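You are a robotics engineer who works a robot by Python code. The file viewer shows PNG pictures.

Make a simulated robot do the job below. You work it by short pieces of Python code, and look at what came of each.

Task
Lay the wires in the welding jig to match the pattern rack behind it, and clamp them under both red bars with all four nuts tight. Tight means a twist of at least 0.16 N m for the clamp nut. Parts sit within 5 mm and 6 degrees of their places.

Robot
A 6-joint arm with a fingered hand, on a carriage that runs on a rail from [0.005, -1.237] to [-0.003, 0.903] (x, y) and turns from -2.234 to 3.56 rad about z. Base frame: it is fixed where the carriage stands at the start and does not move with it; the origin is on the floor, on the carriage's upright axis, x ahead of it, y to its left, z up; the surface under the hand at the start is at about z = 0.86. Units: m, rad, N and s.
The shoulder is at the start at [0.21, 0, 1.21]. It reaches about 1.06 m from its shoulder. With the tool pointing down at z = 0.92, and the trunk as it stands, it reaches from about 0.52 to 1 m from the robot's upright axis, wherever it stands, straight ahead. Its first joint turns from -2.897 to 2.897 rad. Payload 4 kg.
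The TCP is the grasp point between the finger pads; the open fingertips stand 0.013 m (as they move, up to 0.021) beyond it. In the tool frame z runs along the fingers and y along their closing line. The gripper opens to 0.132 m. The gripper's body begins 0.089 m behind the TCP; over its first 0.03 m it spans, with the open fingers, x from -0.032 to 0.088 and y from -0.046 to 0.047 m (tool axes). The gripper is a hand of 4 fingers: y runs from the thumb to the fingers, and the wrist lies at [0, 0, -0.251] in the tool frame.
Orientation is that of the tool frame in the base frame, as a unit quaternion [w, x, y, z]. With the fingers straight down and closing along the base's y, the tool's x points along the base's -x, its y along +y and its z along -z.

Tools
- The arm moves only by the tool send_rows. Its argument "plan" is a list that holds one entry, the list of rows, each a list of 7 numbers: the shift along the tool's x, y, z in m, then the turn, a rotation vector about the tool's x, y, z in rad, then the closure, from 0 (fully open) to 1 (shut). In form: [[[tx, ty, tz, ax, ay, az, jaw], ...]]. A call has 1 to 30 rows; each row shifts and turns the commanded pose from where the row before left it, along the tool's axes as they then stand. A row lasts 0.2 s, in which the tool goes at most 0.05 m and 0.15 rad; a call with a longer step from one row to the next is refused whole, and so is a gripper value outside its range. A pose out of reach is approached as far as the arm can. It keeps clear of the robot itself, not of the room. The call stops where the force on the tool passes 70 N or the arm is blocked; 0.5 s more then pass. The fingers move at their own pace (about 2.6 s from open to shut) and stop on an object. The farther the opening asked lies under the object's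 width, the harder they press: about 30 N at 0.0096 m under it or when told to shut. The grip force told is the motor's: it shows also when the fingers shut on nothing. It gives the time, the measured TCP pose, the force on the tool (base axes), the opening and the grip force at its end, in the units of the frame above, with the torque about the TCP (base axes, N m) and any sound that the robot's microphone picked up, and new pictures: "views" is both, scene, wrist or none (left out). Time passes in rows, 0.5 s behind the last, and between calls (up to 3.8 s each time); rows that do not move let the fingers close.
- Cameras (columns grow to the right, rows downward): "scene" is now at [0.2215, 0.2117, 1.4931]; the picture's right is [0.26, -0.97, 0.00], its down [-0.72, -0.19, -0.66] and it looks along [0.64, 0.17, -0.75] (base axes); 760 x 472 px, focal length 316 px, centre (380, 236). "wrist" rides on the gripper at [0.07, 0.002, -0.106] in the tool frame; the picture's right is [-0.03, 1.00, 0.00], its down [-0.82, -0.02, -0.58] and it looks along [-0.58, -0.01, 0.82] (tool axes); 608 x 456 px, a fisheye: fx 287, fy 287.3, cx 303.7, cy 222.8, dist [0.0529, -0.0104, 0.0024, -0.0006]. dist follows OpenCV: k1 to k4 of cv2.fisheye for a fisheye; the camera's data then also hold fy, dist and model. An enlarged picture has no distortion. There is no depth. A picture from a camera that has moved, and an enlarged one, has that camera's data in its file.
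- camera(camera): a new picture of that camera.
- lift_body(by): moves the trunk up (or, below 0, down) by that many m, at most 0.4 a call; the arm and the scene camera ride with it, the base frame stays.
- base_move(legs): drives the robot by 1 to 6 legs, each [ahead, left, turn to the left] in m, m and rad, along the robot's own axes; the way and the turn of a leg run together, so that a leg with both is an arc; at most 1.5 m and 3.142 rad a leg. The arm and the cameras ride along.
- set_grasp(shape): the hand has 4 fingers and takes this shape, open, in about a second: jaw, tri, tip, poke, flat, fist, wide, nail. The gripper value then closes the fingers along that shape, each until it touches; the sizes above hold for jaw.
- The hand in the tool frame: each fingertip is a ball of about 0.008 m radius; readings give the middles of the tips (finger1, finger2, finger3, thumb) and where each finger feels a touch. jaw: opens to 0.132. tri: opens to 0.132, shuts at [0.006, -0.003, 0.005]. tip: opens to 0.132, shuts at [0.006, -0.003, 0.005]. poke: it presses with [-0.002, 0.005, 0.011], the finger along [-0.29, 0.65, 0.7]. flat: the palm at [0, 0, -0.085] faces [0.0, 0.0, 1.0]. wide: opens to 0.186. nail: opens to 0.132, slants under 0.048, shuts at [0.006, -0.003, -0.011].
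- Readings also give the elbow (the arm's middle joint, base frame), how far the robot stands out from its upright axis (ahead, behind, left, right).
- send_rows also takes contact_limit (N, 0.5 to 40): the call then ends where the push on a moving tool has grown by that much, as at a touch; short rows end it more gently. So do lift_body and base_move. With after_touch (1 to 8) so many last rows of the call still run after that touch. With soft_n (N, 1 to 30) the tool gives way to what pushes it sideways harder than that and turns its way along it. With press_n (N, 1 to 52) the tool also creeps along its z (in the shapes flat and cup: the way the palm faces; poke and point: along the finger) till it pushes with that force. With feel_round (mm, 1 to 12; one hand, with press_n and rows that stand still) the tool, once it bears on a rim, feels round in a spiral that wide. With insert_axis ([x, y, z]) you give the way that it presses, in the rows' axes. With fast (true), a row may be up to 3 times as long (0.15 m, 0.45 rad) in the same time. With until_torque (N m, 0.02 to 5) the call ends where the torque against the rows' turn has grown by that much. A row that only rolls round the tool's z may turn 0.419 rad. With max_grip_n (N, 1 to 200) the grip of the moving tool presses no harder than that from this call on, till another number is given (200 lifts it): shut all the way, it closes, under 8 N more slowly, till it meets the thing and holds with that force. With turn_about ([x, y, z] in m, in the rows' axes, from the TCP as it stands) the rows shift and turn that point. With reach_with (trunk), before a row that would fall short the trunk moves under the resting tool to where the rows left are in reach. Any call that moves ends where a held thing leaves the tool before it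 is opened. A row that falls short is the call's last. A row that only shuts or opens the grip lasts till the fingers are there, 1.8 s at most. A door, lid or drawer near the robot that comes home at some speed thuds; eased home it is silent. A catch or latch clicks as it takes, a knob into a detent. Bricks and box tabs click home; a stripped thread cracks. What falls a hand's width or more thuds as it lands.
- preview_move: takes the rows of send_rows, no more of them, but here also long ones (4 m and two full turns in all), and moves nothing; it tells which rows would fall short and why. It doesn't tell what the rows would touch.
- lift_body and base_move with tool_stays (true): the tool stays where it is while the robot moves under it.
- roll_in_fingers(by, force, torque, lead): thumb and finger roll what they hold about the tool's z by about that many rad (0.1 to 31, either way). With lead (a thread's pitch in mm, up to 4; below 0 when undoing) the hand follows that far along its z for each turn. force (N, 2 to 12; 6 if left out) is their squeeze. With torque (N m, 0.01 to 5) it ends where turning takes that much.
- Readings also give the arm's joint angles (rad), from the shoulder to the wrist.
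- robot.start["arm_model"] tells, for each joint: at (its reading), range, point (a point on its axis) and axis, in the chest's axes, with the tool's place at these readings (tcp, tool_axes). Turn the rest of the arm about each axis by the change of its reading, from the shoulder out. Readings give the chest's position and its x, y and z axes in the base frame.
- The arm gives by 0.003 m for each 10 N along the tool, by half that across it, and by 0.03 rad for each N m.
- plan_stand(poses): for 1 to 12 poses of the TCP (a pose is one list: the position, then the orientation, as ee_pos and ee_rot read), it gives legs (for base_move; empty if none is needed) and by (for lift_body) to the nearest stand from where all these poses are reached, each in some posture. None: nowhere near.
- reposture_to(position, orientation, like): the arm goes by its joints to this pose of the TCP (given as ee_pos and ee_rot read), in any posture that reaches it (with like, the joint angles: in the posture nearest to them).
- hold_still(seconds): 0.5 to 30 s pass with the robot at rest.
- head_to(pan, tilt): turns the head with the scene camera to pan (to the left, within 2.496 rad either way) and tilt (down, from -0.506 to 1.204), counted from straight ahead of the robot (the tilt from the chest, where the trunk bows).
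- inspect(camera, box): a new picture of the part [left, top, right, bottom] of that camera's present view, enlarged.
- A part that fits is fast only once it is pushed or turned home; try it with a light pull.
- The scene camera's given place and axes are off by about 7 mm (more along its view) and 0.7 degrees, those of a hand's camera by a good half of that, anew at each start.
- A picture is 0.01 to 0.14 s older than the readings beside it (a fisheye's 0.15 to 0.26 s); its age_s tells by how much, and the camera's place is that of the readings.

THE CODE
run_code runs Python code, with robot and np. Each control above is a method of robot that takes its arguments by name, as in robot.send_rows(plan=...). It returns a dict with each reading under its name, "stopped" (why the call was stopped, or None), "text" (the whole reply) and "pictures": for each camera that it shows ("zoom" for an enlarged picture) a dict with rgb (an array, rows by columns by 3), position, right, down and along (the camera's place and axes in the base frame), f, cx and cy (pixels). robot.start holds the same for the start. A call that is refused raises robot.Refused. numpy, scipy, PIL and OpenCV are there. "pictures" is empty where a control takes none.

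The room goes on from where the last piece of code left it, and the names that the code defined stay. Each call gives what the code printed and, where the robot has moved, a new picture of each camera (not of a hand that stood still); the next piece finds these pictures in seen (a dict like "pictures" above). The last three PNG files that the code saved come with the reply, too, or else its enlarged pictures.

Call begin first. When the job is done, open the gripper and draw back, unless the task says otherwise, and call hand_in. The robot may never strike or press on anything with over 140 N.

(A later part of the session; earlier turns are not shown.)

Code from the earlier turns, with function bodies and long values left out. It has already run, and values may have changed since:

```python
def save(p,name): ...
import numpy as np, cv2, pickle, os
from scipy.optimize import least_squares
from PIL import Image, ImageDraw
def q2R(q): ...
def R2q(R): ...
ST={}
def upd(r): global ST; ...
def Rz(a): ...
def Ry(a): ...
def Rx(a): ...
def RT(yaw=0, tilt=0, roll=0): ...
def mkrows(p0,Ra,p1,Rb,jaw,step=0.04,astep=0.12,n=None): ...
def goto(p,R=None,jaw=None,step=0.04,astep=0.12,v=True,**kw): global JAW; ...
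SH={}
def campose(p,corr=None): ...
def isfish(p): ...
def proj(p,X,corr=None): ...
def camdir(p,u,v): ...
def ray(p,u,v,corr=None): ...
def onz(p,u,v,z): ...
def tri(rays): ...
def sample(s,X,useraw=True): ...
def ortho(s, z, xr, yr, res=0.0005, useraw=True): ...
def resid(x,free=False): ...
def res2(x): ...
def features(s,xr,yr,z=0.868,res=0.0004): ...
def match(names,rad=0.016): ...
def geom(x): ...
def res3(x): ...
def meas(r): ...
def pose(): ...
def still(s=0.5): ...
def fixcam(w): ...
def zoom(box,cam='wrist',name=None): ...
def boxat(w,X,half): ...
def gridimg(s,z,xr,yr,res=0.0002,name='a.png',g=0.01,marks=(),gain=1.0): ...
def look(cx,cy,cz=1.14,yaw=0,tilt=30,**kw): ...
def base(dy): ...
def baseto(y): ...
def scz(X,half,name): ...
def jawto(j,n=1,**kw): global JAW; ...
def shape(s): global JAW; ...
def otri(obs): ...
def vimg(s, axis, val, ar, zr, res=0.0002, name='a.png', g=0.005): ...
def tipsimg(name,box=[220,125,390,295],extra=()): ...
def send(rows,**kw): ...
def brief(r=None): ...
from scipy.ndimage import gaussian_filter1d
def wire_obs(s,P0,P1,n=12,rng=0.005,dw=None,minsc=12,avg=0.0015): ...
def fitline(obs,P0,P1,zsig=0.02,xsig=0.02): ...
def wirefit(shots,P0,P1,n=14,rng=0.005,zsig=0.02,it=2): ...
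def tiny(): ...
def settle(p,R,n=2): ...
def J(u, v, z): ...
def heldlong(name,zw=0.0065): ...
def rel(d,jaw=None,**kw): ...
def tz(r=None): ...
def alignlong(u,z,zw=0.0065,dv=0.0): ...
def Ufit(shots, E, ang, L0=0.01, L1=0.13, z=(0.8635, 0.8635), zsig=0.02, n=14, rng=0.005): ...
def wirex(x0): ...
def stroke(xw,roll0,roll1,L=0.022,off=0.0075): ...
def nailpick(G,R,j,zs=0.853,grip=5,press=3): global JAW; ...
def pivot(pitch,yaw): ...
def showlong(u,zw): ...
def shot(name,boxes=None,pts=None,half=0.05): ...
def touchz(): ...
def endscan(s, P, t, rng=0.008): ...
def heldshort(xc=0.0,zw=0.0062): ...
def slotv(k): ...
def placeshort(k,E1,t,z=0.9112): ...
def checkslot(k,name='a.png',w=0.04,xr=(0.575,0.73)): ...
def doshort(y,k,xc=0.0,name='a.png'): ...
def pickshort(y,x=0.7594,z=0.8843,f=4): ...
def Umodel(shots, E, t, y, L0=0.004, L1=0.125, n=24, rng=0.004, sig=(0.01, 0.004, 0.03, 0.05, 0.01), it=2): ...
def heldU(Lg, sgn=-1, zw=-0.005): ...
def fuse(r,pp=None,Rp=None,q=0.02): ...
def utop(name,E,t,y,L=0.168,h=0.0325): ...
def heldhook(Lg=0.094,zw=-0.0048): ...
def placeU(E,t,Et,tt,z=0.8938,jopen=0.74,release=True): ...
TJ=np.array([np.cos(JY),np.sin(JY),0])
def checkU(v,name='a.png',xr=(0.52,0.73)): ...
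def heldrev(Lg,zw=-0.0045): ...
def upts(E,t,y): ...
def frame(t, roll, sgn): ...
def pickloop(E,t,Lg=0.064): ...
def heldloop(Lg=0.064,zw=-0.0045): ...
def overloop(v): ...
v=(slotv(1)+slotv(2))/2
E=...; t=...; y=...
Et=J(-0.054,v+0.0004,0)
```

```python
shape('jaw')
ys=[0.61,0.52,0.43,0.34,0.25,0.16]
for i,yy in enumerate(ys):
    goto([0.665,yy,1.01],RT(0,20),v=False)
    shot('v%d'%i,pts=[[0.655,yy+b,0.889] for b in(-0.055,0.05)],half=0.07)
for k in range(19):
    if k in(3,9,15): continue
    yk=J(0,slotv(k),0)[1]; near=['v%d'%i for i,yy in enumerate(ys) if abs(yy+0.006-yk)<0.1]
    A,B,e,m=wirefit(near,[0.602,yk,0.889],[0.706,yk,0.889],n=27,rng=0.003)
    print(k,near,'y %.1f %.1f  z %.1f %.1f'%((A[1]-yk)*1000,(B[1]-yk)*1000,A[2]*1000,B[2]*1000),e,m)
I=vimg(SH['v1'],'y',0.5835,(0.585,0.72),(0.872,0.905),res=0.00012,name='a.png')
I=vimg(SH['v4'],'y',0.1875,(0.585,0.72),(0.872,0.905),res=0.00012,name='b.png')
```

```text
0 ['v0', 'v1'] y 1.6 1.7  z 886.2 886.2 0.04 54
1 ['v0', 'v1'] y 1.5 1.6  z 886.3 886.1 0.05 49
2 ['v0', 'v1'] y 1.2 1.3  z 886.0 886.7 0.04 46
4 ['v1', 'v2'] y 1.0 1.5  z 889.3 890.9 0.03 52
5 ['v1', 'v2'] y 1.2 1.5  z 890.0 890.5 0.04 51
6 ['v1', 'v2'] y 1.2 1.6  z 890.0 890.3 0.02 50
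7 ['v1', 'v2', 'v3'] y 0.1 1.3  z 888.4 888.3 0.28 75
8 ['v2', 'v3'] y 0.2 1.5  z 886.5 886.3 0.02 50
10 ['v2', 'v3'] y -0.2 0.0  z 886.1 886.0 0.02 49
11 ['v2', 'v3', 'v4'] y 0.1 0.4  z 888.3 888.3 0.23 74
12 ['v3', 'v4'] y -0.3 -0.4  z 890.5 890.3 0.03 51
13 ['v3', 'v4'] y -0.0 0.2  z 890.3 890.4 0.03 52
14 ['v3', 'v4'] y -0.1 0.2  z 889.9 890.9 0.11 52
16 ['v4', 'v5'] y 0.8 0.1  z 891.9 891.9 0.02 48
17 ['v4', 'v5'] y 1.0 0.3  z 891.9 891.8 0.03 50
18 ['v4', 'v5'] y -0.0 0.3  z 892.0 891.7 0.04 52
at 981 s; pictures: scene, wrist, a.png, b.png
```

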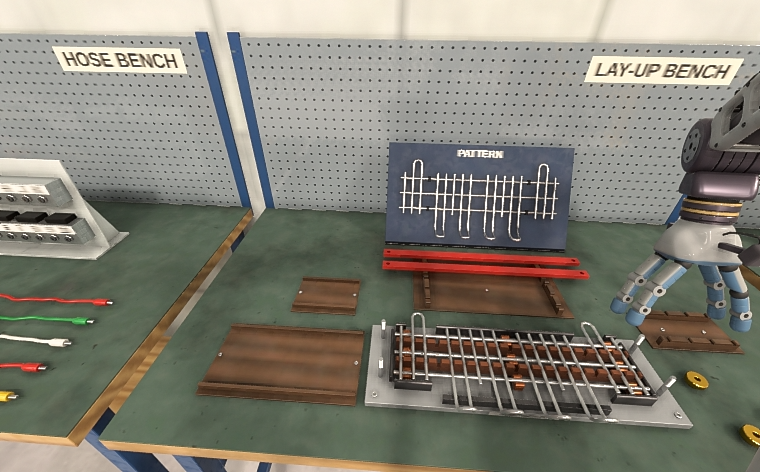

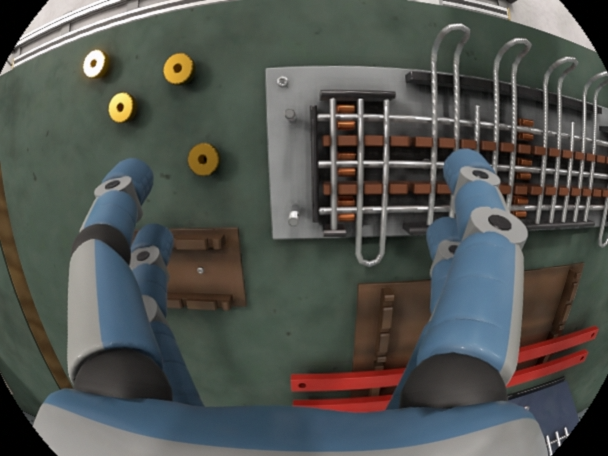

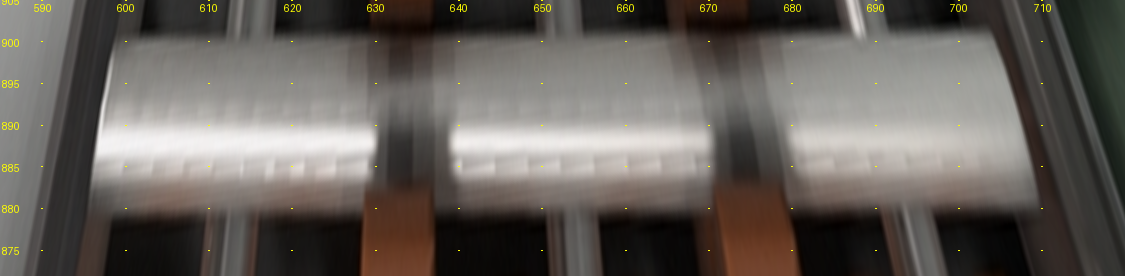

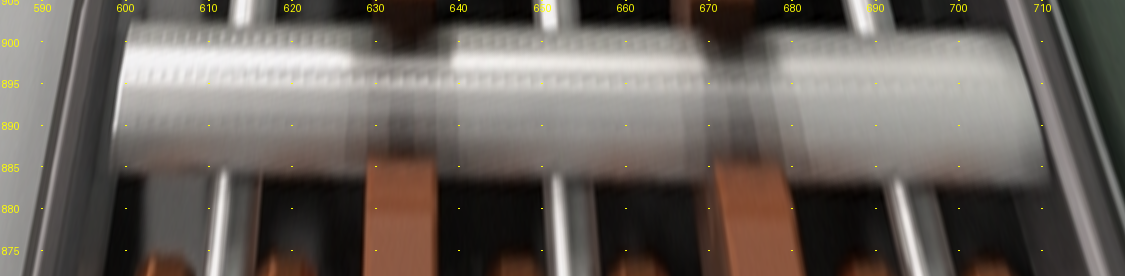

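```python
def circ(s,C,r,rng=0.003,rr=0.0006,n=48,useraw=False):
    # fit a horizontal circle of about radius r near C by edge strength
    res=0.00008; h=r+rng+0.002
    im,m=ortho(s,C[2],(C[0]-h,C[0]+h),(C[1]-h,C[1]+h),res,useraw=useraw)
    f=cv2.GaussianBlur(np.sqrt(im.astype(np.float32)),(0,0),1.5)
    gx=cv2.Sobel(f,cv2.CV_32F,1,0); gy=cv2.Sobel(f,cv2.CV_32F,0,1)
    th=np.linspace(0,2*np.pi,n,endpoint=False); c0=h/res; best=(-1,)
    N=int(rng/res); d=np.arange(-N,N+1)
    for R_ in np.arange(r-rr,r+rr+1e-9,0.0001):
        S=np.zeros((len(d),len(d)))
        for a in th:
            u=int(round(c0+R_/res*np.cos(a))); v=int(round(c0+R_/res*np.sin(a)))
            S+=np.sqrt(np.linalg.norm(gx[v-N:v+N+1,u-N:u+N+1]*np.cos(a)+gy[v-N:v+N+1,u-N:u+N+1]*np.sin(a),axis=2))
        k=np.unravel_index(S.argmax(),S.shape)
        if S.max()>best[0]: best=(S.max(),k,R_)
    X=np.array([C[0]-d[best[1][0]]*res,C[1]-d[best[1][1]]*res,C[2]])
    I=im.copy(); cv2.circle(I,(int(c0+d[best[1][1]]),int(c0+d[best[1][0]])),int(best[2]/res),(0,255,255),1)
    return X,best[2],cv2.resize(I,(200,200))
def rayto(s,X):
    o=campose(s['raw'])[0]; d=X-o; return o,d/np.linalg.norm(d)
goto([0.70,0.40,1.03],RT(0,10),v=False)
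baseto(0.455)
STUD={};HOLE={};tiles=[]
for side,yy in(('R',0.154),('L',0.6165)):
    obs={}
    for j,(xx,dy) in enumerate(((0.62,0.03),(0.73,-0.03),(0.86,0.04),(0.90,-0.04))):
        P=[xx,yy+dy,1.02]; R=RT(0,12); goto(P,R,v=False); settle(P,R,1)
        tg={'sn':[0.614,yy,0.921],'sf':[0.694,yy,0.921]} if j<2 else {'hn':[0.901,yy+0.001,0.885],'hf':[0.949,yy+0.001,0.885]}
        s=shot('m%s%d'%(side,j),pts=list(tg.values()),half=0.02)
        for k,C in tg.items():
            X,r_,I=circ(s,np.array(C),0.003 if j<2 else 0.0047); tiles.append(I); obs.setdefault(k,[]).append((X,r_,rayto(s,X)))
    for k,o in obs.items():
        X,e=tri([a[2] for a in o]); print(side,k,[np.round(a[0][:2]*1000,1) for a in o],[round(a[1]*1000,1) for a in o],X,np.round(np.array(e)*1000,2))
        (STUD if k[0]=='s' else HOLE)[side+k[1]]=np.mean([a[0] for a in o],0)
Image.fromarray(np.vstack([np.hstack(tiles[:8]),np.hstack(tiles[8:])])).resize((1200,300)).save('a.png')
print(STUD,HOLE)
```

```text
t984 p [0.6995 0.4476 1.0286] ypr [ 0.1  9.8 -0.1] F [0.8, 0.5, -0.5] T [0.01, -0.04, 0.01] w 0.1311 g 0.0  
[-0.0018, 0.4515, 0.016]
R sn [array([614.1, 153.4]), array([614.4, 153.2])] [np.float64(2.9), np.float64(3.0)] [0.6142 0.1533 0.9204] [0.01 0.01]
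R sf [array([693.8, 153.6]), array([694.2, 153.5])] [np.float64(3.0), np.float64(2.9)] [0.6942 0.1535 0.9202] [0.08 0.08]
R hn [array([903.8, 154.8]), array([902., 153.])] [np.float64(4.8), np.float64(4.7)] [0.9034 0.1539 0.8829] [1.2 1.2]
R hf [array([952., 155.]), array([949.7, 153.2])] [np.float64(4.7), np.float64(4.7)] [0.9518 0.1541 0.8828] [1.32 1.32]
L sn [array([612.5, 616.7]), array([613. , 615.9])] [np.float64(3.4), np.float64(2.9)] [0.6126 0.6163 0.9195] [0.27 0.27]
L sf [array([692.7, 617.3]), array([692.9, 616. ])] [np.float64(3.0), np.float64(2.9)] [0.6932 0.6166 0.9197] [0.52 0.52]
L hn [array([900.5, 618.1]), array([901. , 618.1])] [np.float64(4.7), np.float64(4.7)] [0.9009 0.618  0.8844] [0.21 0.21]
L hf [array([948.4, 618.2]), array([948.8, 618.1])] [np.float64(4.7), np.float64(4.7)] [0.949  0.6181 0.8842] [0.13 0.13]
{'Rn': array([0.6142, 0.1533, 0.921 ]), 'Rf': array([0.694 , 0.1536, 0.921 ]), 'Ln': array([0.6127, 0.6163, 0.921 ]), 'Lf': array([0.6928, 0.6167, 0.921 ])} {'Rn': array([0.9029, 0.1539, 0.885 ]), 'Rf': array([0.9508, 0.1541, 0.885 ]), 'Ln': array([0.9008, 0.6181, 0.885 ]), 'Lf': array([0.9486, 0.6181, 0.885 ])}
at 1010 s; pictures: scene, wrist, a.png
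```

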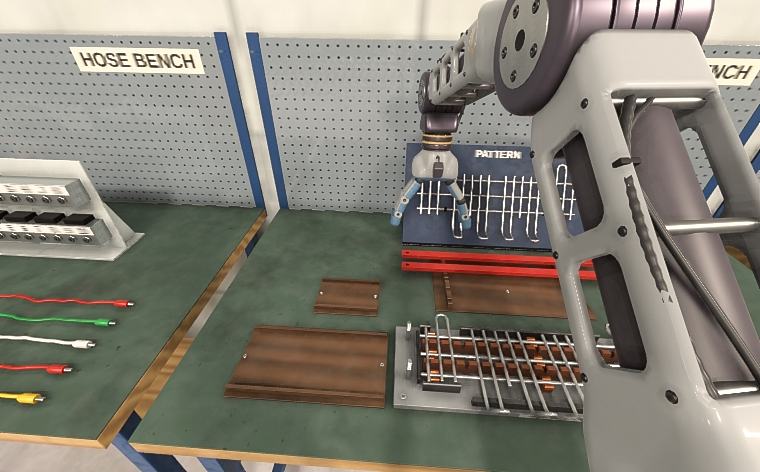

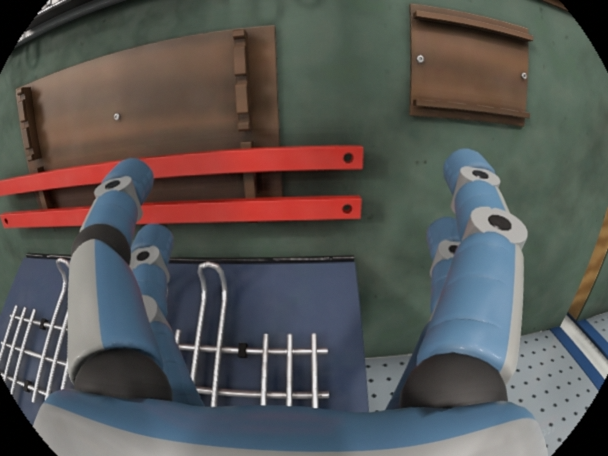

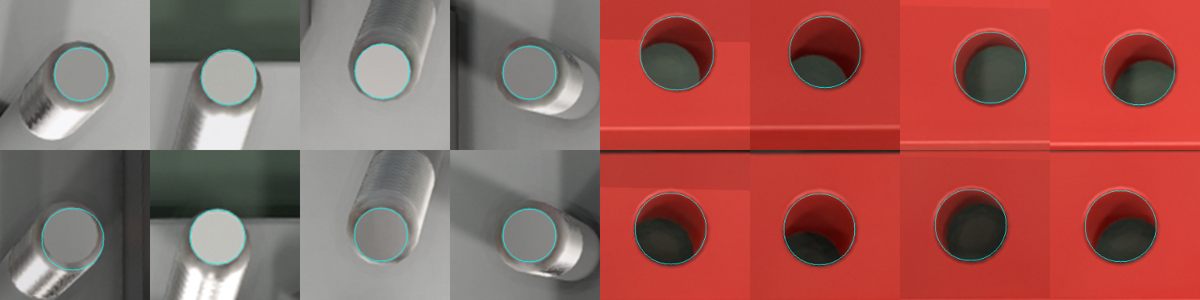

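```python
JC=np.array([0.6535,0.3849]); JY=0.003
def pickbar(C,grip=25):
    R=RT(-90+0.26,0); P=np.array([C[0],C[1],0.8855])
    goto(P+[-0.02,0,0.12],R,jaw=0.81,v=False); goto(P+[0,0,0.04],R,step=0.015,v=False); jawto(0.81,2); settle(P+[0,0,0.025],R,3)
    print(ST['gripper_width'],ST['joint angles'])
    r=goto(P,R,step=0.002,contact_limit=3); pg=pose()
    if r['stopped']: print(tz()); return None
    r=jawto(1.0,5,max_grip_n=grip); brief(r)
    r=goto(P+[0,0,0.012],R,step=0.002); r=still(2); print(r['mean force'],r['wrist_torque'],r['gripper_width'],tz())
    return pg
pg=pickbar([0.9019,0.386])
```

```text
0.0263 [0.133, 0.735, 0.0, 1.546, 0.002, 0.859, -0.12]
t1022 p [0.9018 0.3859 0.8856] ypr [-89.7   0.    0. ] F [0.9, -0.2, 0.7] T [0.0, 0.0, 0.02] w 0.0263 g 0.0  
t1024 p [0.9018 0.3859 0.8856] ypr [-89.7   0.    0. ] F [-0.1, -0.2, -0.6] T [0.03, -0.01, 0.04] w 0.0172 g 25.3  {'mean force': [-0.45, -0.1, 0.33], 'touch': [[0.0179, 0.01, 0.0043], [-0.0176, 0.0097, 0.0036], [-0.018, -0.01, 0.0036], [0.0182, -0.0095, 0.0036]]}
t1025 p [0.9021 0.3859 0.8973] ypr [-89.7   0.    0. ] F [-0.7, -0.7, -2.8] T [-0.02, 0.0, -0.03] w 0.0172 g 25.3  {'touch': [[0.019, 0.0102, 0.0031], [-0.0176, 0.0104, 0.0034], [-0.0183, -0.0104, 0.0041], [0.0177, -0.0096, 0.0037]]}
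[0.09, -0.09, -2.62] [-0.03, 0.03, -0.01] 0.0172 [[18.6, 10.1, 4.4], [-18.2, 10.9, 4.0], [-17.8, -10.0, 4.0], [17.6, -9.6, 3.6]]
at 1027 s; pictures: scene, wrist
```

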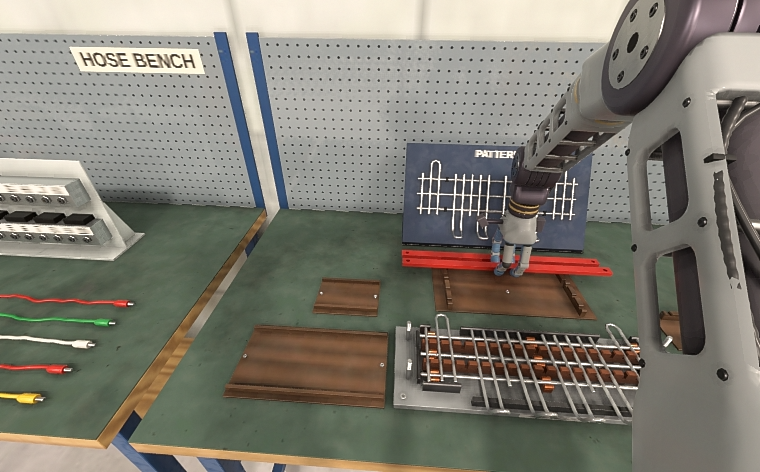

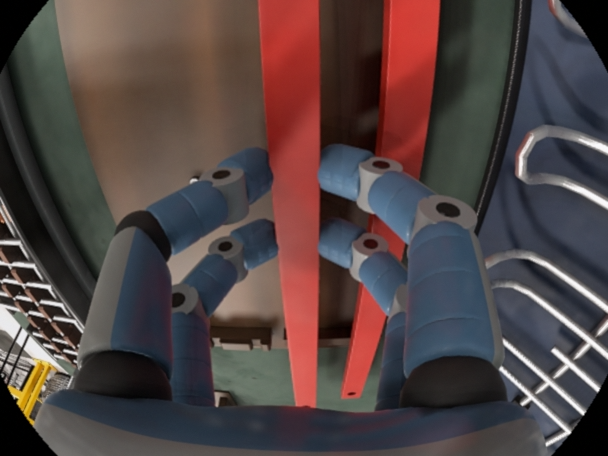

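```python
STUD={'Rn':np.array([0.6142,0.1533,0.920]),'Rf':np.array([0.6942,0.1535,0.920]),'Ln':np.array([0.6128,0.6164,0.920]),'Lf':np.array([0.6928,0.6166,0.920])}
SC=robot.camera(camera='scene')['pictures']['scene']; SC['cam']='scene'
def sshot(X):
    u,v=proj(SC,X); z=zoom([u-63,v-39,u+63,v+39],'scene')
    for k in('position','right','down','along'): z[k]=SC[k]
    return dict(raw=SC,tiles=[z])
SOFF={};tiles=[]
for k,X in STUD.items():
    s=sshot(X); Y,r_,I=circ(s,X,0.0031,rng=0.016,rr=0.0002); SOFF[k]=Y-X; tiles.append(cv2.resize(I,(300,300))); print(k,SOFF[k],r_)
Image.fromarray(np.hstack(tiles)).save('a.png')
```

```text
Traceback (most recent call last):
  File "code98", line 10, in <module>
    s=sshot(X); Y,r_,I=circ(s,X,0.0031,rng=0.016,rr=0.0002); SOFF[k]=Y-X; tiles.append(cv2.resize(I,(300,300))); print(k,SOFF[k],r_)
  File "code98", line 5, in sshot
    u,v=proj(SC,X); z=zoom([u-63,v-39,u+63,v+39],'scene')
                      ~~~~^^^^^^^^^^^^^^^^^^^^^^^^^^^^^^^
  File "code13", line 41, in zoom
    p=robot.inspect(camera=cam,box=[int(b) for b in box])['pictures']['zoom']; p['cam']=cam
      ~~~~~~~~~~~~~^^^^^^^^^^^^^^^^^^^^^^^^^^^^^^^^^^^^^^
Refused: 773 is not a number from 0 to 760
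at 1027 s; pictures: none, as the robot has not moved
```

```python
upd(robot.head_to(pan=-0.3,tilt=0.8)); still(1)
SC=robot.camera(camera='scene')['pictures']['scene']; SC['cam']='scene'
SOFF={};tiles=[]
for k,X in STUD.items():
    s=sshot(X); Y,r_,I=circ(s,X,0.0031,rng=0.016,rr=0.0002); SOFF[k]=Y-X; tiles.append(cv2.resize(I,(300,300))); print(k,SOFF[k],r_)
Image.fromarray(np.hstack(tiles)).save('a.png'); print(SC['position'])
```

```text
Rn [0.0118 0.0156 0.    ] 0.0029
Rf [ 0.0038 -0.0062  0.    ] 0.003299999999999999
Ln [0.0014 0.0056 0.    ] 0.003299999999999999
Lf [-0.0002  0.0058  0.    ] 0.0030999999999999995
[0.2897 0.6215 1.3759]
at 1029 s; pictures: scene, wrist, a.png
```

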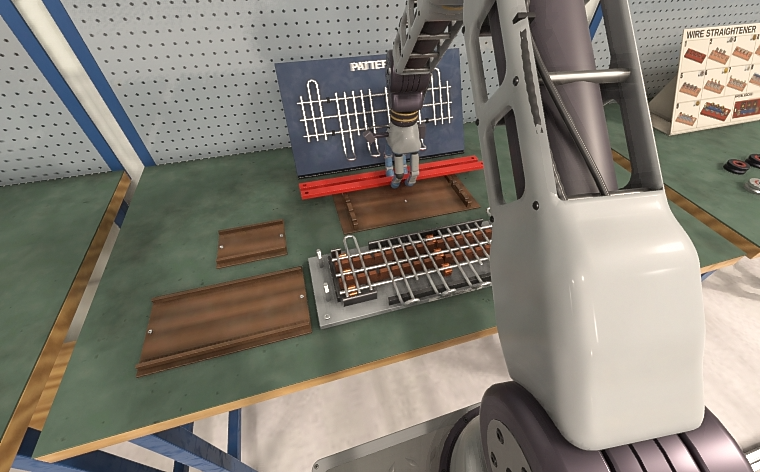

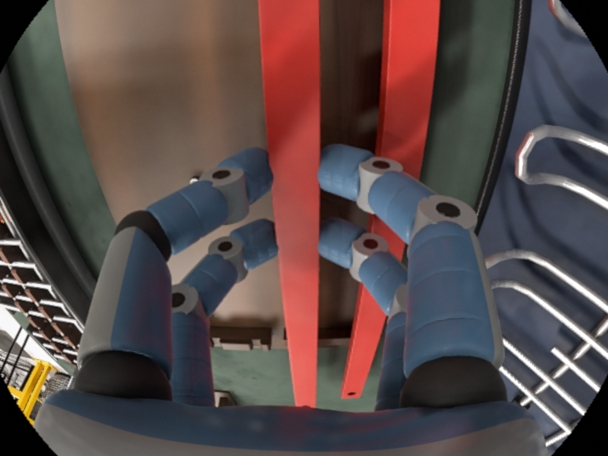

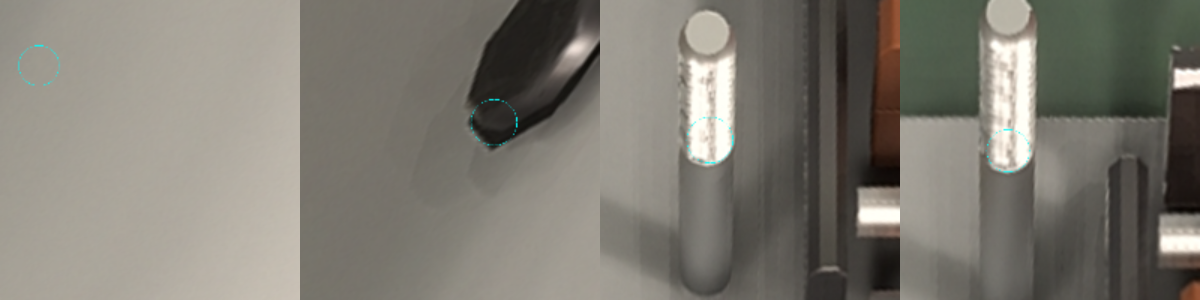

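```python
tiles=[]
for k in('Ln','Lf'):
    X=STUD[k]; s=sshot(X+[0.017,0.006,0]); Y,r_,I=circ(s,X+[0.0175,0.006,0],0.003,rng=0.003,rr=0.0002); SOFF[k]=Y-X; tiles.append(I); print(k,SOFF[k],r_)
def barfit(name,zt=0.0016):
    p,R=pose(); s=shot(name,pts=[p+R@np.array([a,0,zt]) for a in(0.055,0.0,-0.07,-0.17)],half=0.03); o=campose(s['raw'])[0]
    obs=[]; a=np.arange(-0.016,0.016,0.00005)
    for xx in list(np.linspace(0.075,0.035,8))+[0.003,-0.003]+list(np.linspace(-0.045,-0.205,24)):
        X=p+R@np.array([xx,0,zt])+a[None,:,None]*R[:,1]+np.linspace(-0.001,0.001,5)[:,None,None]*R[:,0]
        im,m=sample(s,X,useraw=False)
        if not m.all(): continue
        pr=im.astype(float).mean(0); red=(pr[:,0]-pr[:,1])/(pr[:,0]+20); red=np.clip(pr[:,0]-1.25*pr[:,1],-20,70); g=gaussian_filter1d(red,3,order=1)
        i1=np.argmax(np.where(np.abs(a+0.01)<0.005,g,-9)); i2=np.argmax(np.where(np.abs(a-0.01)<0.005,-g,-9))
        if abs(a[i2]-a[i1]-0.02)>0.002: continue
        for i,sg in((i1,-1),(i2,1)):
            d=R.T@(X[2,i]-o); obs.append((d/np.linalg.norm(d),sg))
    ot=R.T@(o-p); D=np.array([q[0] for q in obs]); S=np.array([q[1] for q in obs])
    def f(x):
        t=np.array([1,x[2],x[3]]); n=np.cross(D,t); n/=np.linalg.norm(n,axis=1)[:,None]
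        Q=np.stack([0*S,x[0]+S*0.01,zt+x[1]+0*S],1)
        return np.concatenate([np.sum(n*(ot-Q),1)/0.0001,[x[1]/0.002,x[3]/0.01]])
    r=least_squares(f,np.zeros(4),loss='soft_l1',x_scale=0.001); x=r.x
    print('bar in tool: y %.2f z %.2f yaw %.2f pitch %.2f  res %.2f n %d'%(x[0]*1000,(zt+x[1])*1000,np.degrees(x[2]),np.degrees(x[3]),np.median(np.abs(r.fun))*0.1,len(obs)))
    C=p+R@np.array([0,x[0],zt+x[1]]); t=R@np.array([1,x[2],x[3]]); t/=np.linalg.norm(t)
    print('holes',C+t*0.232,C-t*0.232); return C,t
def lefthole(key,C,t):
    H=C+t*0.232; X=H+SOFF[key]; s=sshot(X); Y,r_,I=circ(s,X,0.0047,rng=0.005,rr=0.0002); print('left hole by scene',Y-SOFF[key],'minus stud',(Y-SOFF[key]-STUD[key])*1000,r_)
    return I,s
RJ=RT(-90+np.degrees(JY),0)
p,R=pose(); goto([p[0]-0.005,p[1],0.96],R,step=0.01,v=False)
Cn=(STUD['Ln']+STUD['Rn'])/2
goto([Cn[0],Cn[1],0.96],RJ,step=0.012,v=False); goto([Cn[0],Cn[1],0.94],RJ,step=0.004,contact_limit=3,v=False); settle([Cn[0],Cn[1],0.937],RJ,3)
C,t=barfit('b1'); I,s=lefthole('Ln',C,t); tiles.append(I); save(s['tiles'][0],'b.png')
Image.fromarray(np.hstack(tiles)).save('a.png'); print(tz(),ST['joint angles'])
gridimg(SH['b1'],0.896,(0.585,0.66),(0.15,0.47),res=0.00025,name='c.png',marks=[J(-0.02,v,0.896) for v in(0.055,-0.187)])
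```

```text
Ln [0.0165 0.006  0.    ] 0.0030999999999999995
Lf [0.0194 0.0059 0.    ] 0.0030999999999999995
bar in tool: y 0.41 z 0.27 yaw 0.37 pitch 0.34  res 0.03 n 68
holes [0.6147 0.6168 0.9352] [0.6131 0.1528 0.9381]
left hole by scene [0.6143 0.616  0.9352] minus stud [ 1.5272 -0.3637 15.229 ] 0.004900000000000002
[[18.2, 9.6, 3.2], [-18.1, 10.4, 3.6], [-17.7, -10.0, 4.2], [18.3, -9.8, 4.1]] [0.232, 0.199, 0.0, 2.431, -0.007, 0.517, -0.211]
at 1042 s; pictures: scene, wrist, b.png, a.png, c.png
```

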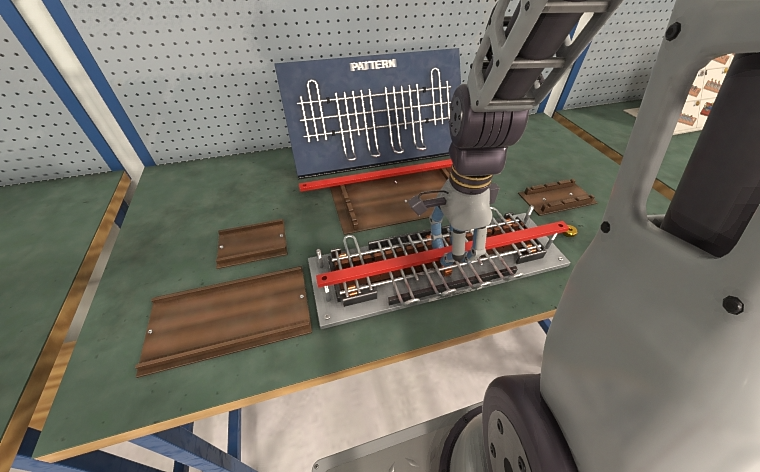

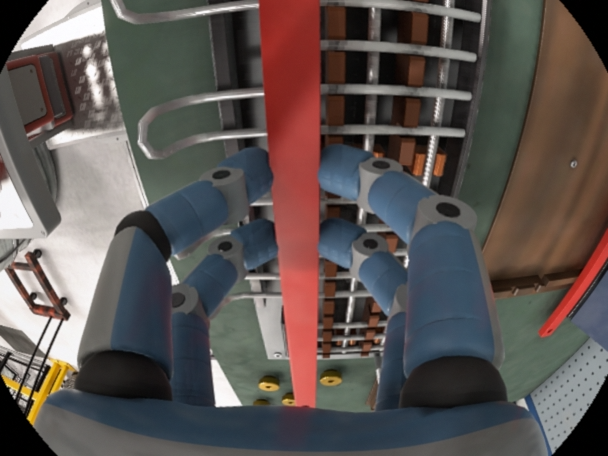

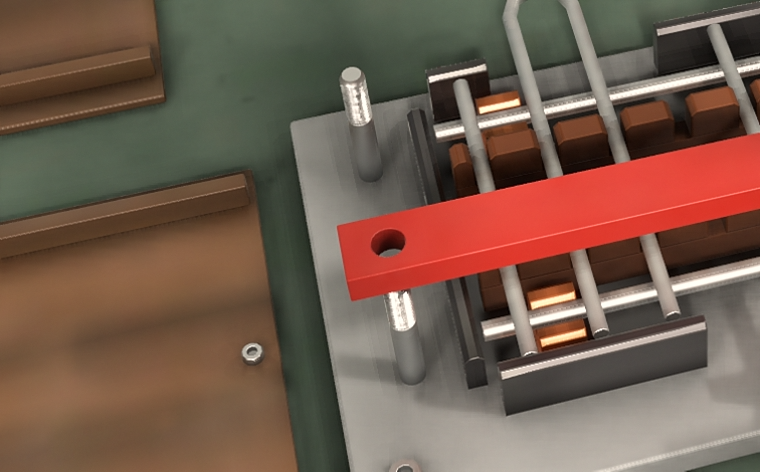

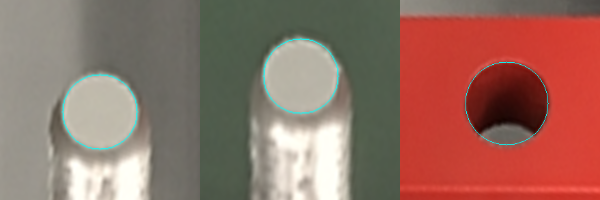

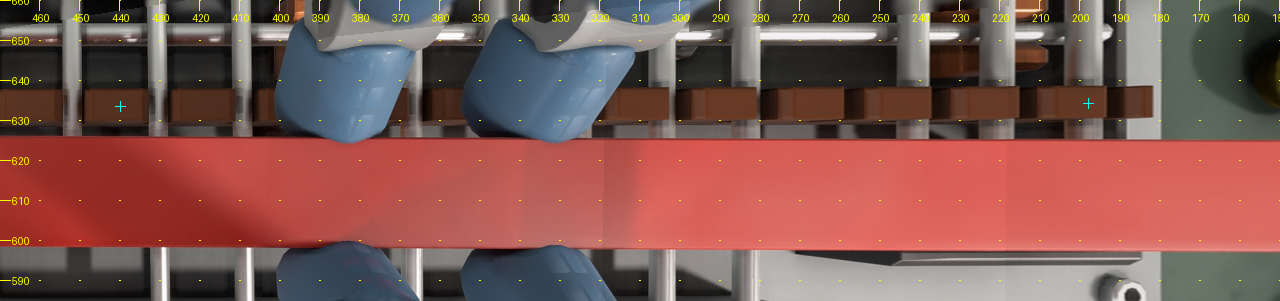

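```python
p,R=pose(); Q=Rz(np.radians(0.37))@Rx(np.radians(0.3))
goto(p+[0.0002,0.0003,0.002],Q@R,step=0.002,astep=0.003,v=False); goto(p+[0.0002,0.0003,-0.003],Q@R,step=0.002,contact_limit=3)
C,t=barfit('b1'); I,s=lefthole('Ln',C,t)
gridimg(SH['b1'],0.896,(0.585,0.66),(0.15,0.47),res=0.00025,name='c.png',marks=[J(-0.02,v,0.896) for v in(0.055,-0.187)])
_=scz(STUD['Rn']+[0.015,0,0],0.04,'b.png')
```

```text
t1044 p [0.6137 0.3851 0.934 ] ypr [-89.5   0.3  -0. ] F [-0.4, 0.6, -2.6] T [0.02, -0.01, -0.01] w 0.0172 g 25.2  {'touch': [[0.0177, 0.0102, 0.0041], [-0.0179, 0.0109, 0.0042], [-0.0184, -0.0096, 0.0041], [0.0184, -0.0093, 0.0043]]}
bar in tool: y 0.41 z 0.23 yaw 0.38 pitch 0.27  res 0.03 n 68
holes [0.6135 0.6171 0.9337] [0.6148 0.1531 0.9338]
left hole by scene [0.6133 0.617  0.9337] minus stud [ 0.5113  0.5573 13.6991] 0.004800000000000001
at 1044 s; pictures: scene, wrist, c.png, b.png
```

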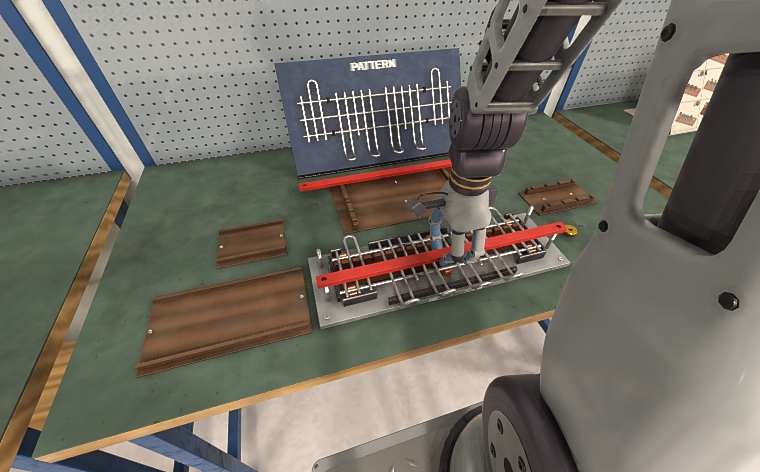

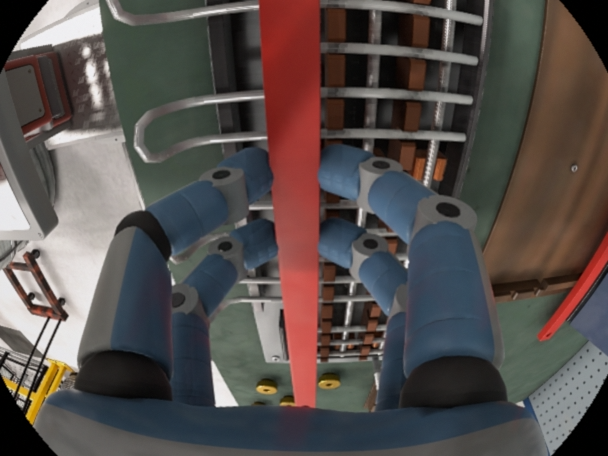

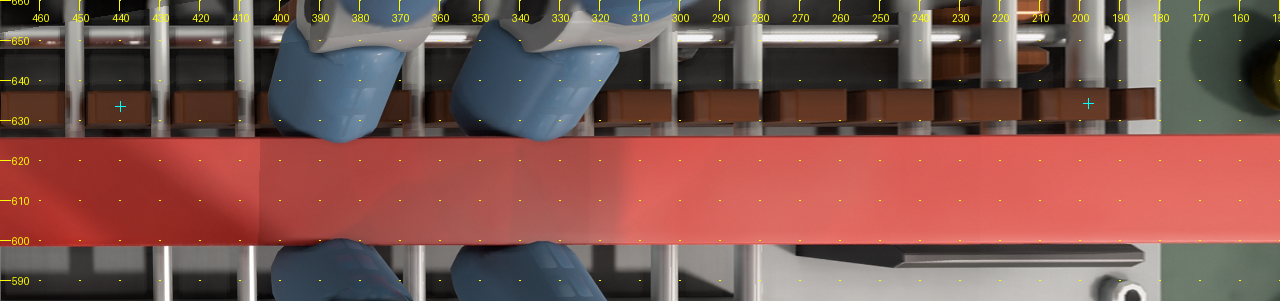

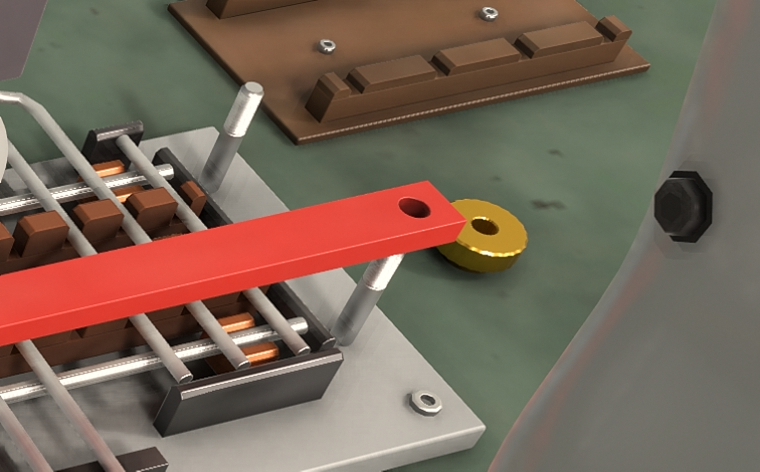

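```python
p,R=pose(); P=p+[-0.0005,-0.0003,0]
goto(P,R,v=False)
r=goto([P[0],P[1],0.924],R,step=0.001,contact_limit=3)
a=scz(STUD['Rn']+[0.015,0,0],0.04,None); b=scz(STUD['Ln']+[0.015,0,0],0.04,None)
Image.fromarray(np.hstack([b['rgb'],a['rgb']])).save('a.png')
```

```text
t1048 p [0.6132 0.3847 0.924 ] ypr [-89.5   0.2  -0.1] F [0.0, -0.1, -2.2] T [0.0, 0.03, -0.01] w 0.0174 g 24.6  {'touch': [[0.018, 0.0103, 0.0038], [-0.0182, 0.0096, 0.0039], [-0.0179, -0.0102, 0.0043], [0.0181, -0.0105, 0.0042]]}
at 1047 s; pictures: scene, wrist, a.png
```

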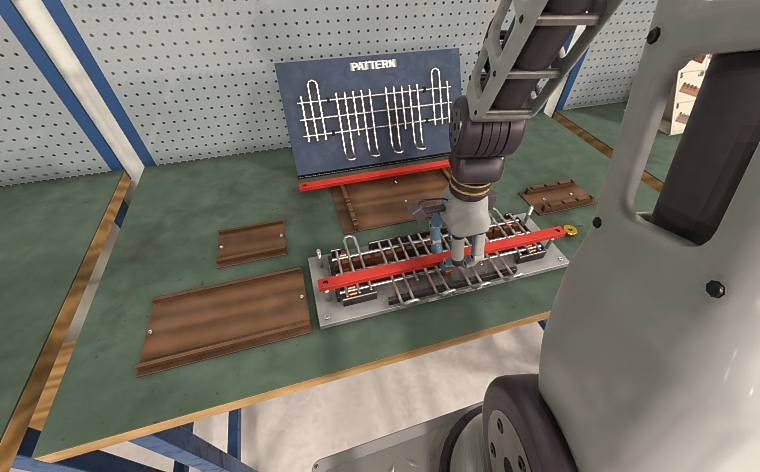

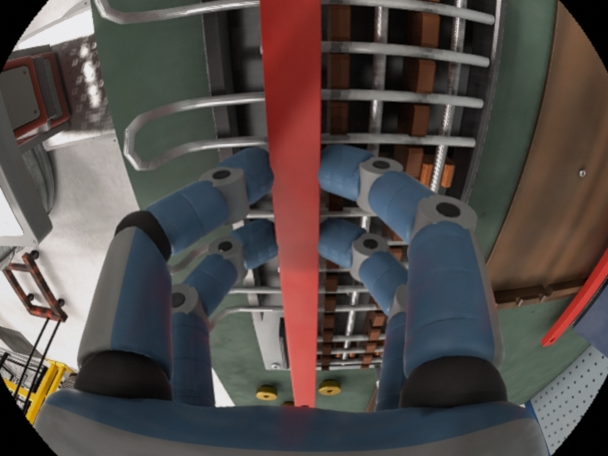

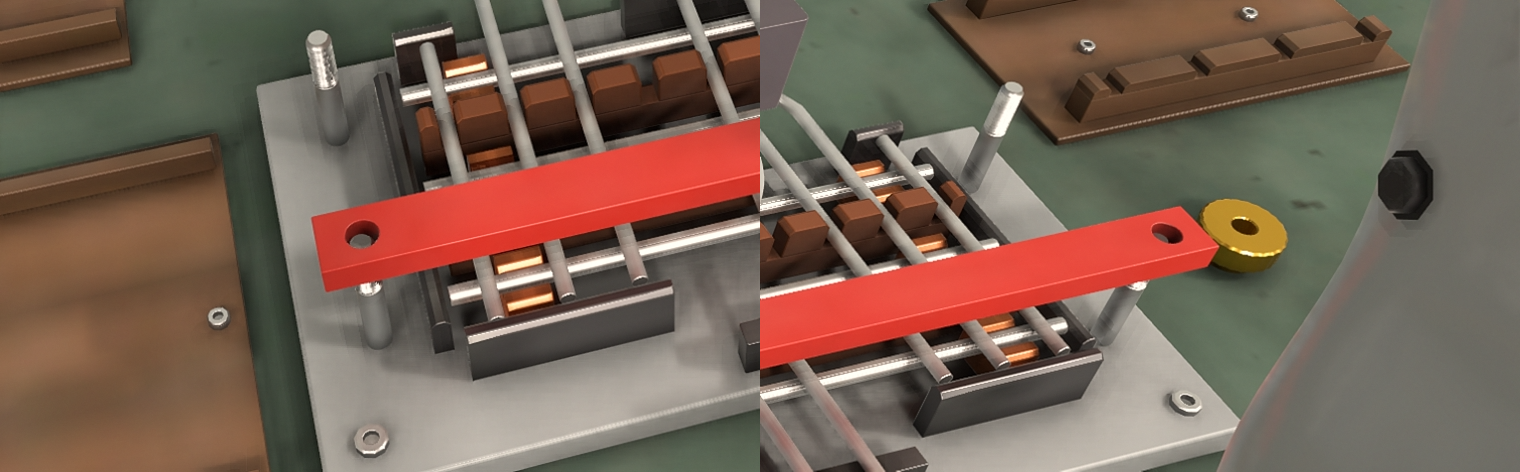

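```python
r=goto([P[0],P[1],0.9095],R,step=0.001,contact_limit=3)
r=jawto(0.82,3); brief(r); print([l for l in r['text'].split('\n') if 'sound' in l or 'heard' in l])
rel([0,0,0.02],step=0.004,v=False); rel([0,0,0.09],v=False)
a=scz(STUD['Rn']+[0.015,0,-0.01],0.04,None); b=scz(STUD['Ln']+[0.015,0,-0.01],0.04,None)
Image.fromarray(np.hstack([b['rgb'],a['rgb']])).save('a.png')
```

```text
t1051 p [0.6132 0.3848 0.9093] ypr [-89.5   0.2  -0.1] F [0.5, 0.2, -3.2] T [-0.03, 0.0, 0.03] w 0.0174 g 24.8  {'touch': [[0.0184, 0.0098, 0.004], [-0.0184, 0.0097, 0.004], [-0.0178, -0.0097, 0.0039], [0.0179, -0.0098, 0.0043]]}
t1052 p [0.6132 0.3848 0.9093] ypr [-89.5   0.2  -0.1] F [-1.7, 0.6, 2.3] T [0.02, 0.0, 0.01] w 0.0247 g 0.2  {'mean force': [-0.74, -0.04, 0.2], 'touch': [[0.0153, 0.015, 0.0107], [-0.0158, 0.0147, 0.011], None, None]}
[]
at 1055 s; pictures: scene, wrist, a.png
```

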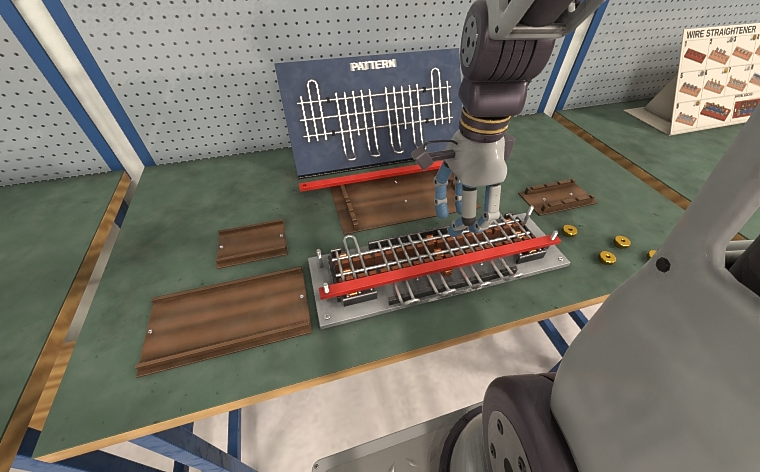

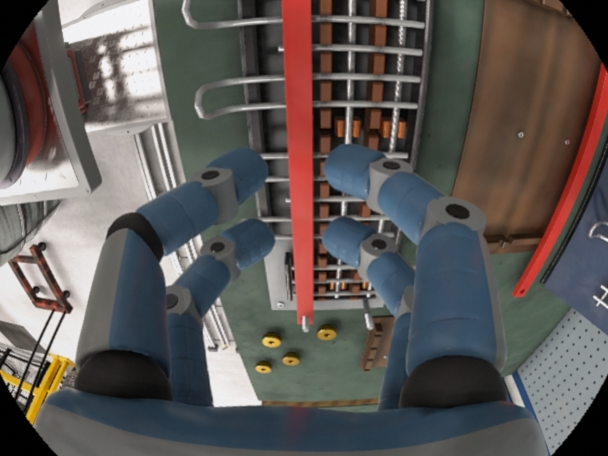

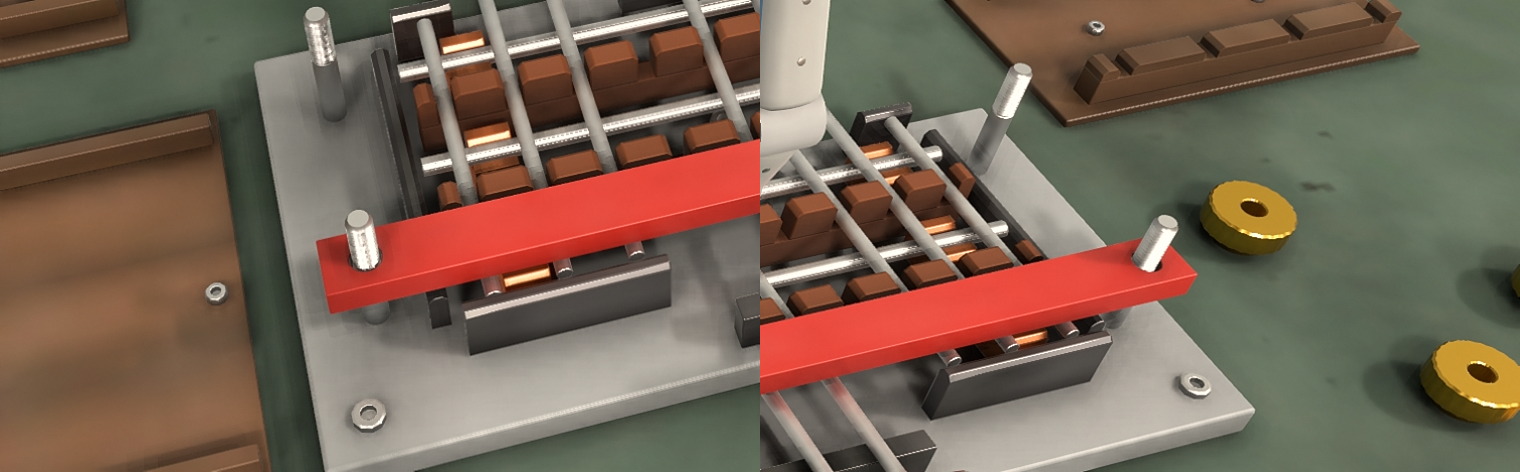

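```python
goto([0.86,0.40,1.03],RT(-90,0),jaw=0.6,v=False)
goto([0.86,0.385,1.03],RT(0,0),jaw=0.2,v=False)
shot('p1',pts=[[1.02,0.385,0.91]],half=0.08)
goto([0.90,0.385,0.98],RT(0,-12),v=False)
shot('p2',pts=[[1.02,0.385,0.91]],half=0.08)
goto([0.90,0.385,1.06],RT(0,20),v=False)
shot('p3',pts=[[1.02,0.385,0.91]],half=0.08)
Is=[np.array(gridimg(SH[k],0.92,(0.93,1.10),(0.325,0.445),res=0.0003,name='a.png')) for k in('p1','p2','p3')]
Image.fromarray(np.hstack(Is)).save('a.png'); print([campose(SH[k]['raw'])[0] for k in('p1','p2','p3')])
```

```text
[array([0.7924, 0.3904, 1.1333]), array([0.8124, 0.3905, 1.0679]), array([0.8709, 0.391 , 1.1804])]
at 1064 s; pictures: scene, wrist, a.png
```

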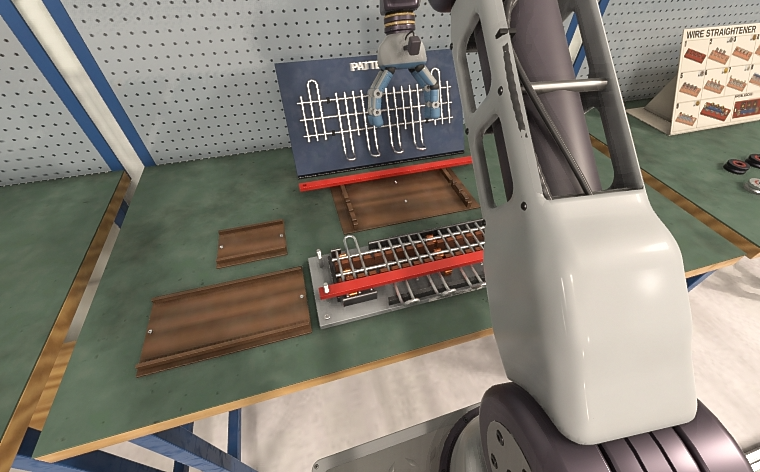

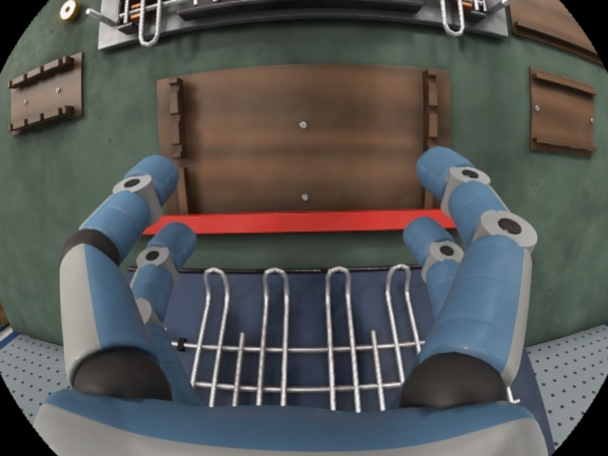

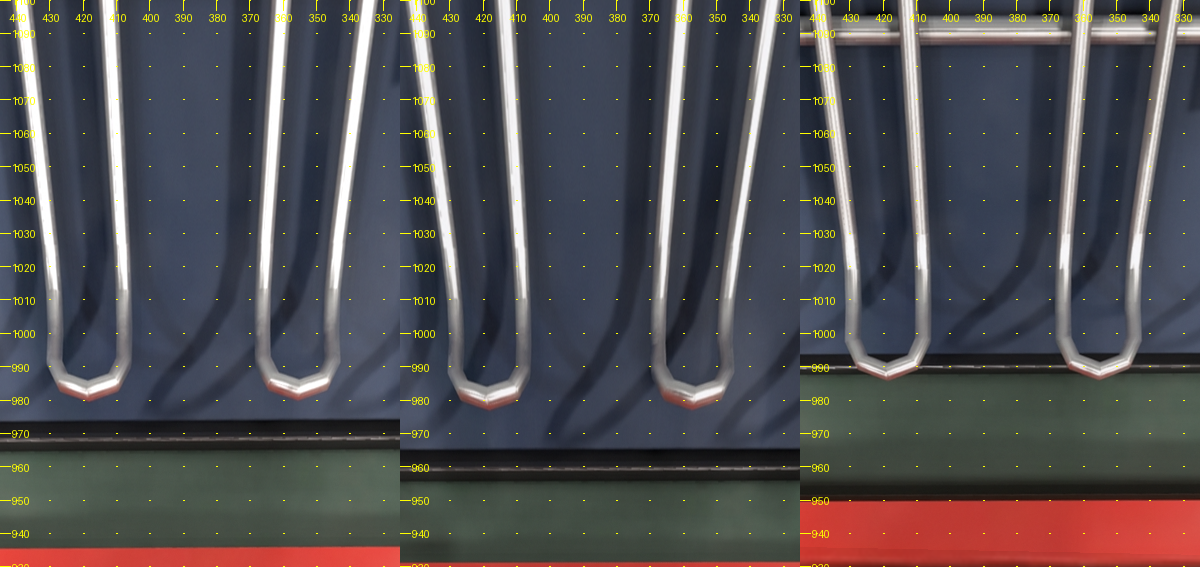

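```python
goto([0.88,0.386,1.02],RT(-90,0),jaw=0.81,v=False)
R=Ry(np.radians(-14))@RT(-90+0.26,0); W=np.array([0.9497,0.3861,0.8795]); P=W-R@np.array([0,0,0.0045])
zu=-R[:,2]
goto(P+zu*0.09,R,v=False); jawto(0.81,2); goto(P+zu*0.04,R,step=0.01,v=False,contact_limit=3); settle(P+zu*0.03,R,2)
r=goto(P,R,step=0.002,contact_limit=2.5); print(tz())
if not r['stopped']:
    r=jawto(1.0,5,max_grip_n=12); brief(r)
    r=goto(P+[0,0,0.003],R,step=0.001,v=False)
    r=goto(P+[-0.032,0,0.003],R,step=0.003,contact_limit=4)
    r=goto(P+[-0.032,0,0.0],R,step=0.001,contact_limit=3)
```

```text
t1077 p [0.9485 0.3861 0.8838] ypr [-89.7  -0.   14. ] F [-0.1, -0.1, 2.1] T [0.05, 0.03, 0.0] w 0.0239 g 0.0  {'touch': [None, None, None, [0.0187, -0.0228, 0.0146]]}
[None, None, None, [18.7, -22.8, 14.6]]
t1079 p [0.9485 0.3861 0.8838] ypr [-89.7  -0.   14. ] F [-0.4, -0.4, 0.0] T [0.01, 0.02, 0.0] w 0.0162 g 12.0  {'mean force': [0.05, 0.12, -0.04], 'touch': [[0.0184, 0.0098, 0.0038], [-0.0175, 0.0098, 0.0043], [-0.0186, -0.011, 0.0048], [0.0183, -0.0096, 0.0034]]}
t1083 p [0.9166 0.386  0.8869] ypr [-89.7  -0.1  14. ] F [0.3, 0.1, -2.1] T [0.01, -0.02, 0.0] w 0.0162 g 11.8  {'touch': [[0.0181, 0.0103, 0.004], [-0.0177, 0.0098, 0.0039], [-0.0187, -0.0096, 0.0042], [0.018, -0.0095, 0.0039]]}
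t1084 p [0.9167 0.3861 0.884 ] ypr [-89.7  -0.   14. ] F [-0.7, -0.1, -2.9] T [-0.01, 0.01, 0.01] w 0.0162 g 11.8  {'touch': [[0.018, 0.0098, 0.004], [-0.017, 0.0093, 0.0045], [-0.0175, -0.0093, 0.0044], [0.018, -0.0092, 0.0048]]}
at 1084 s; pictures: scene, wrist
```

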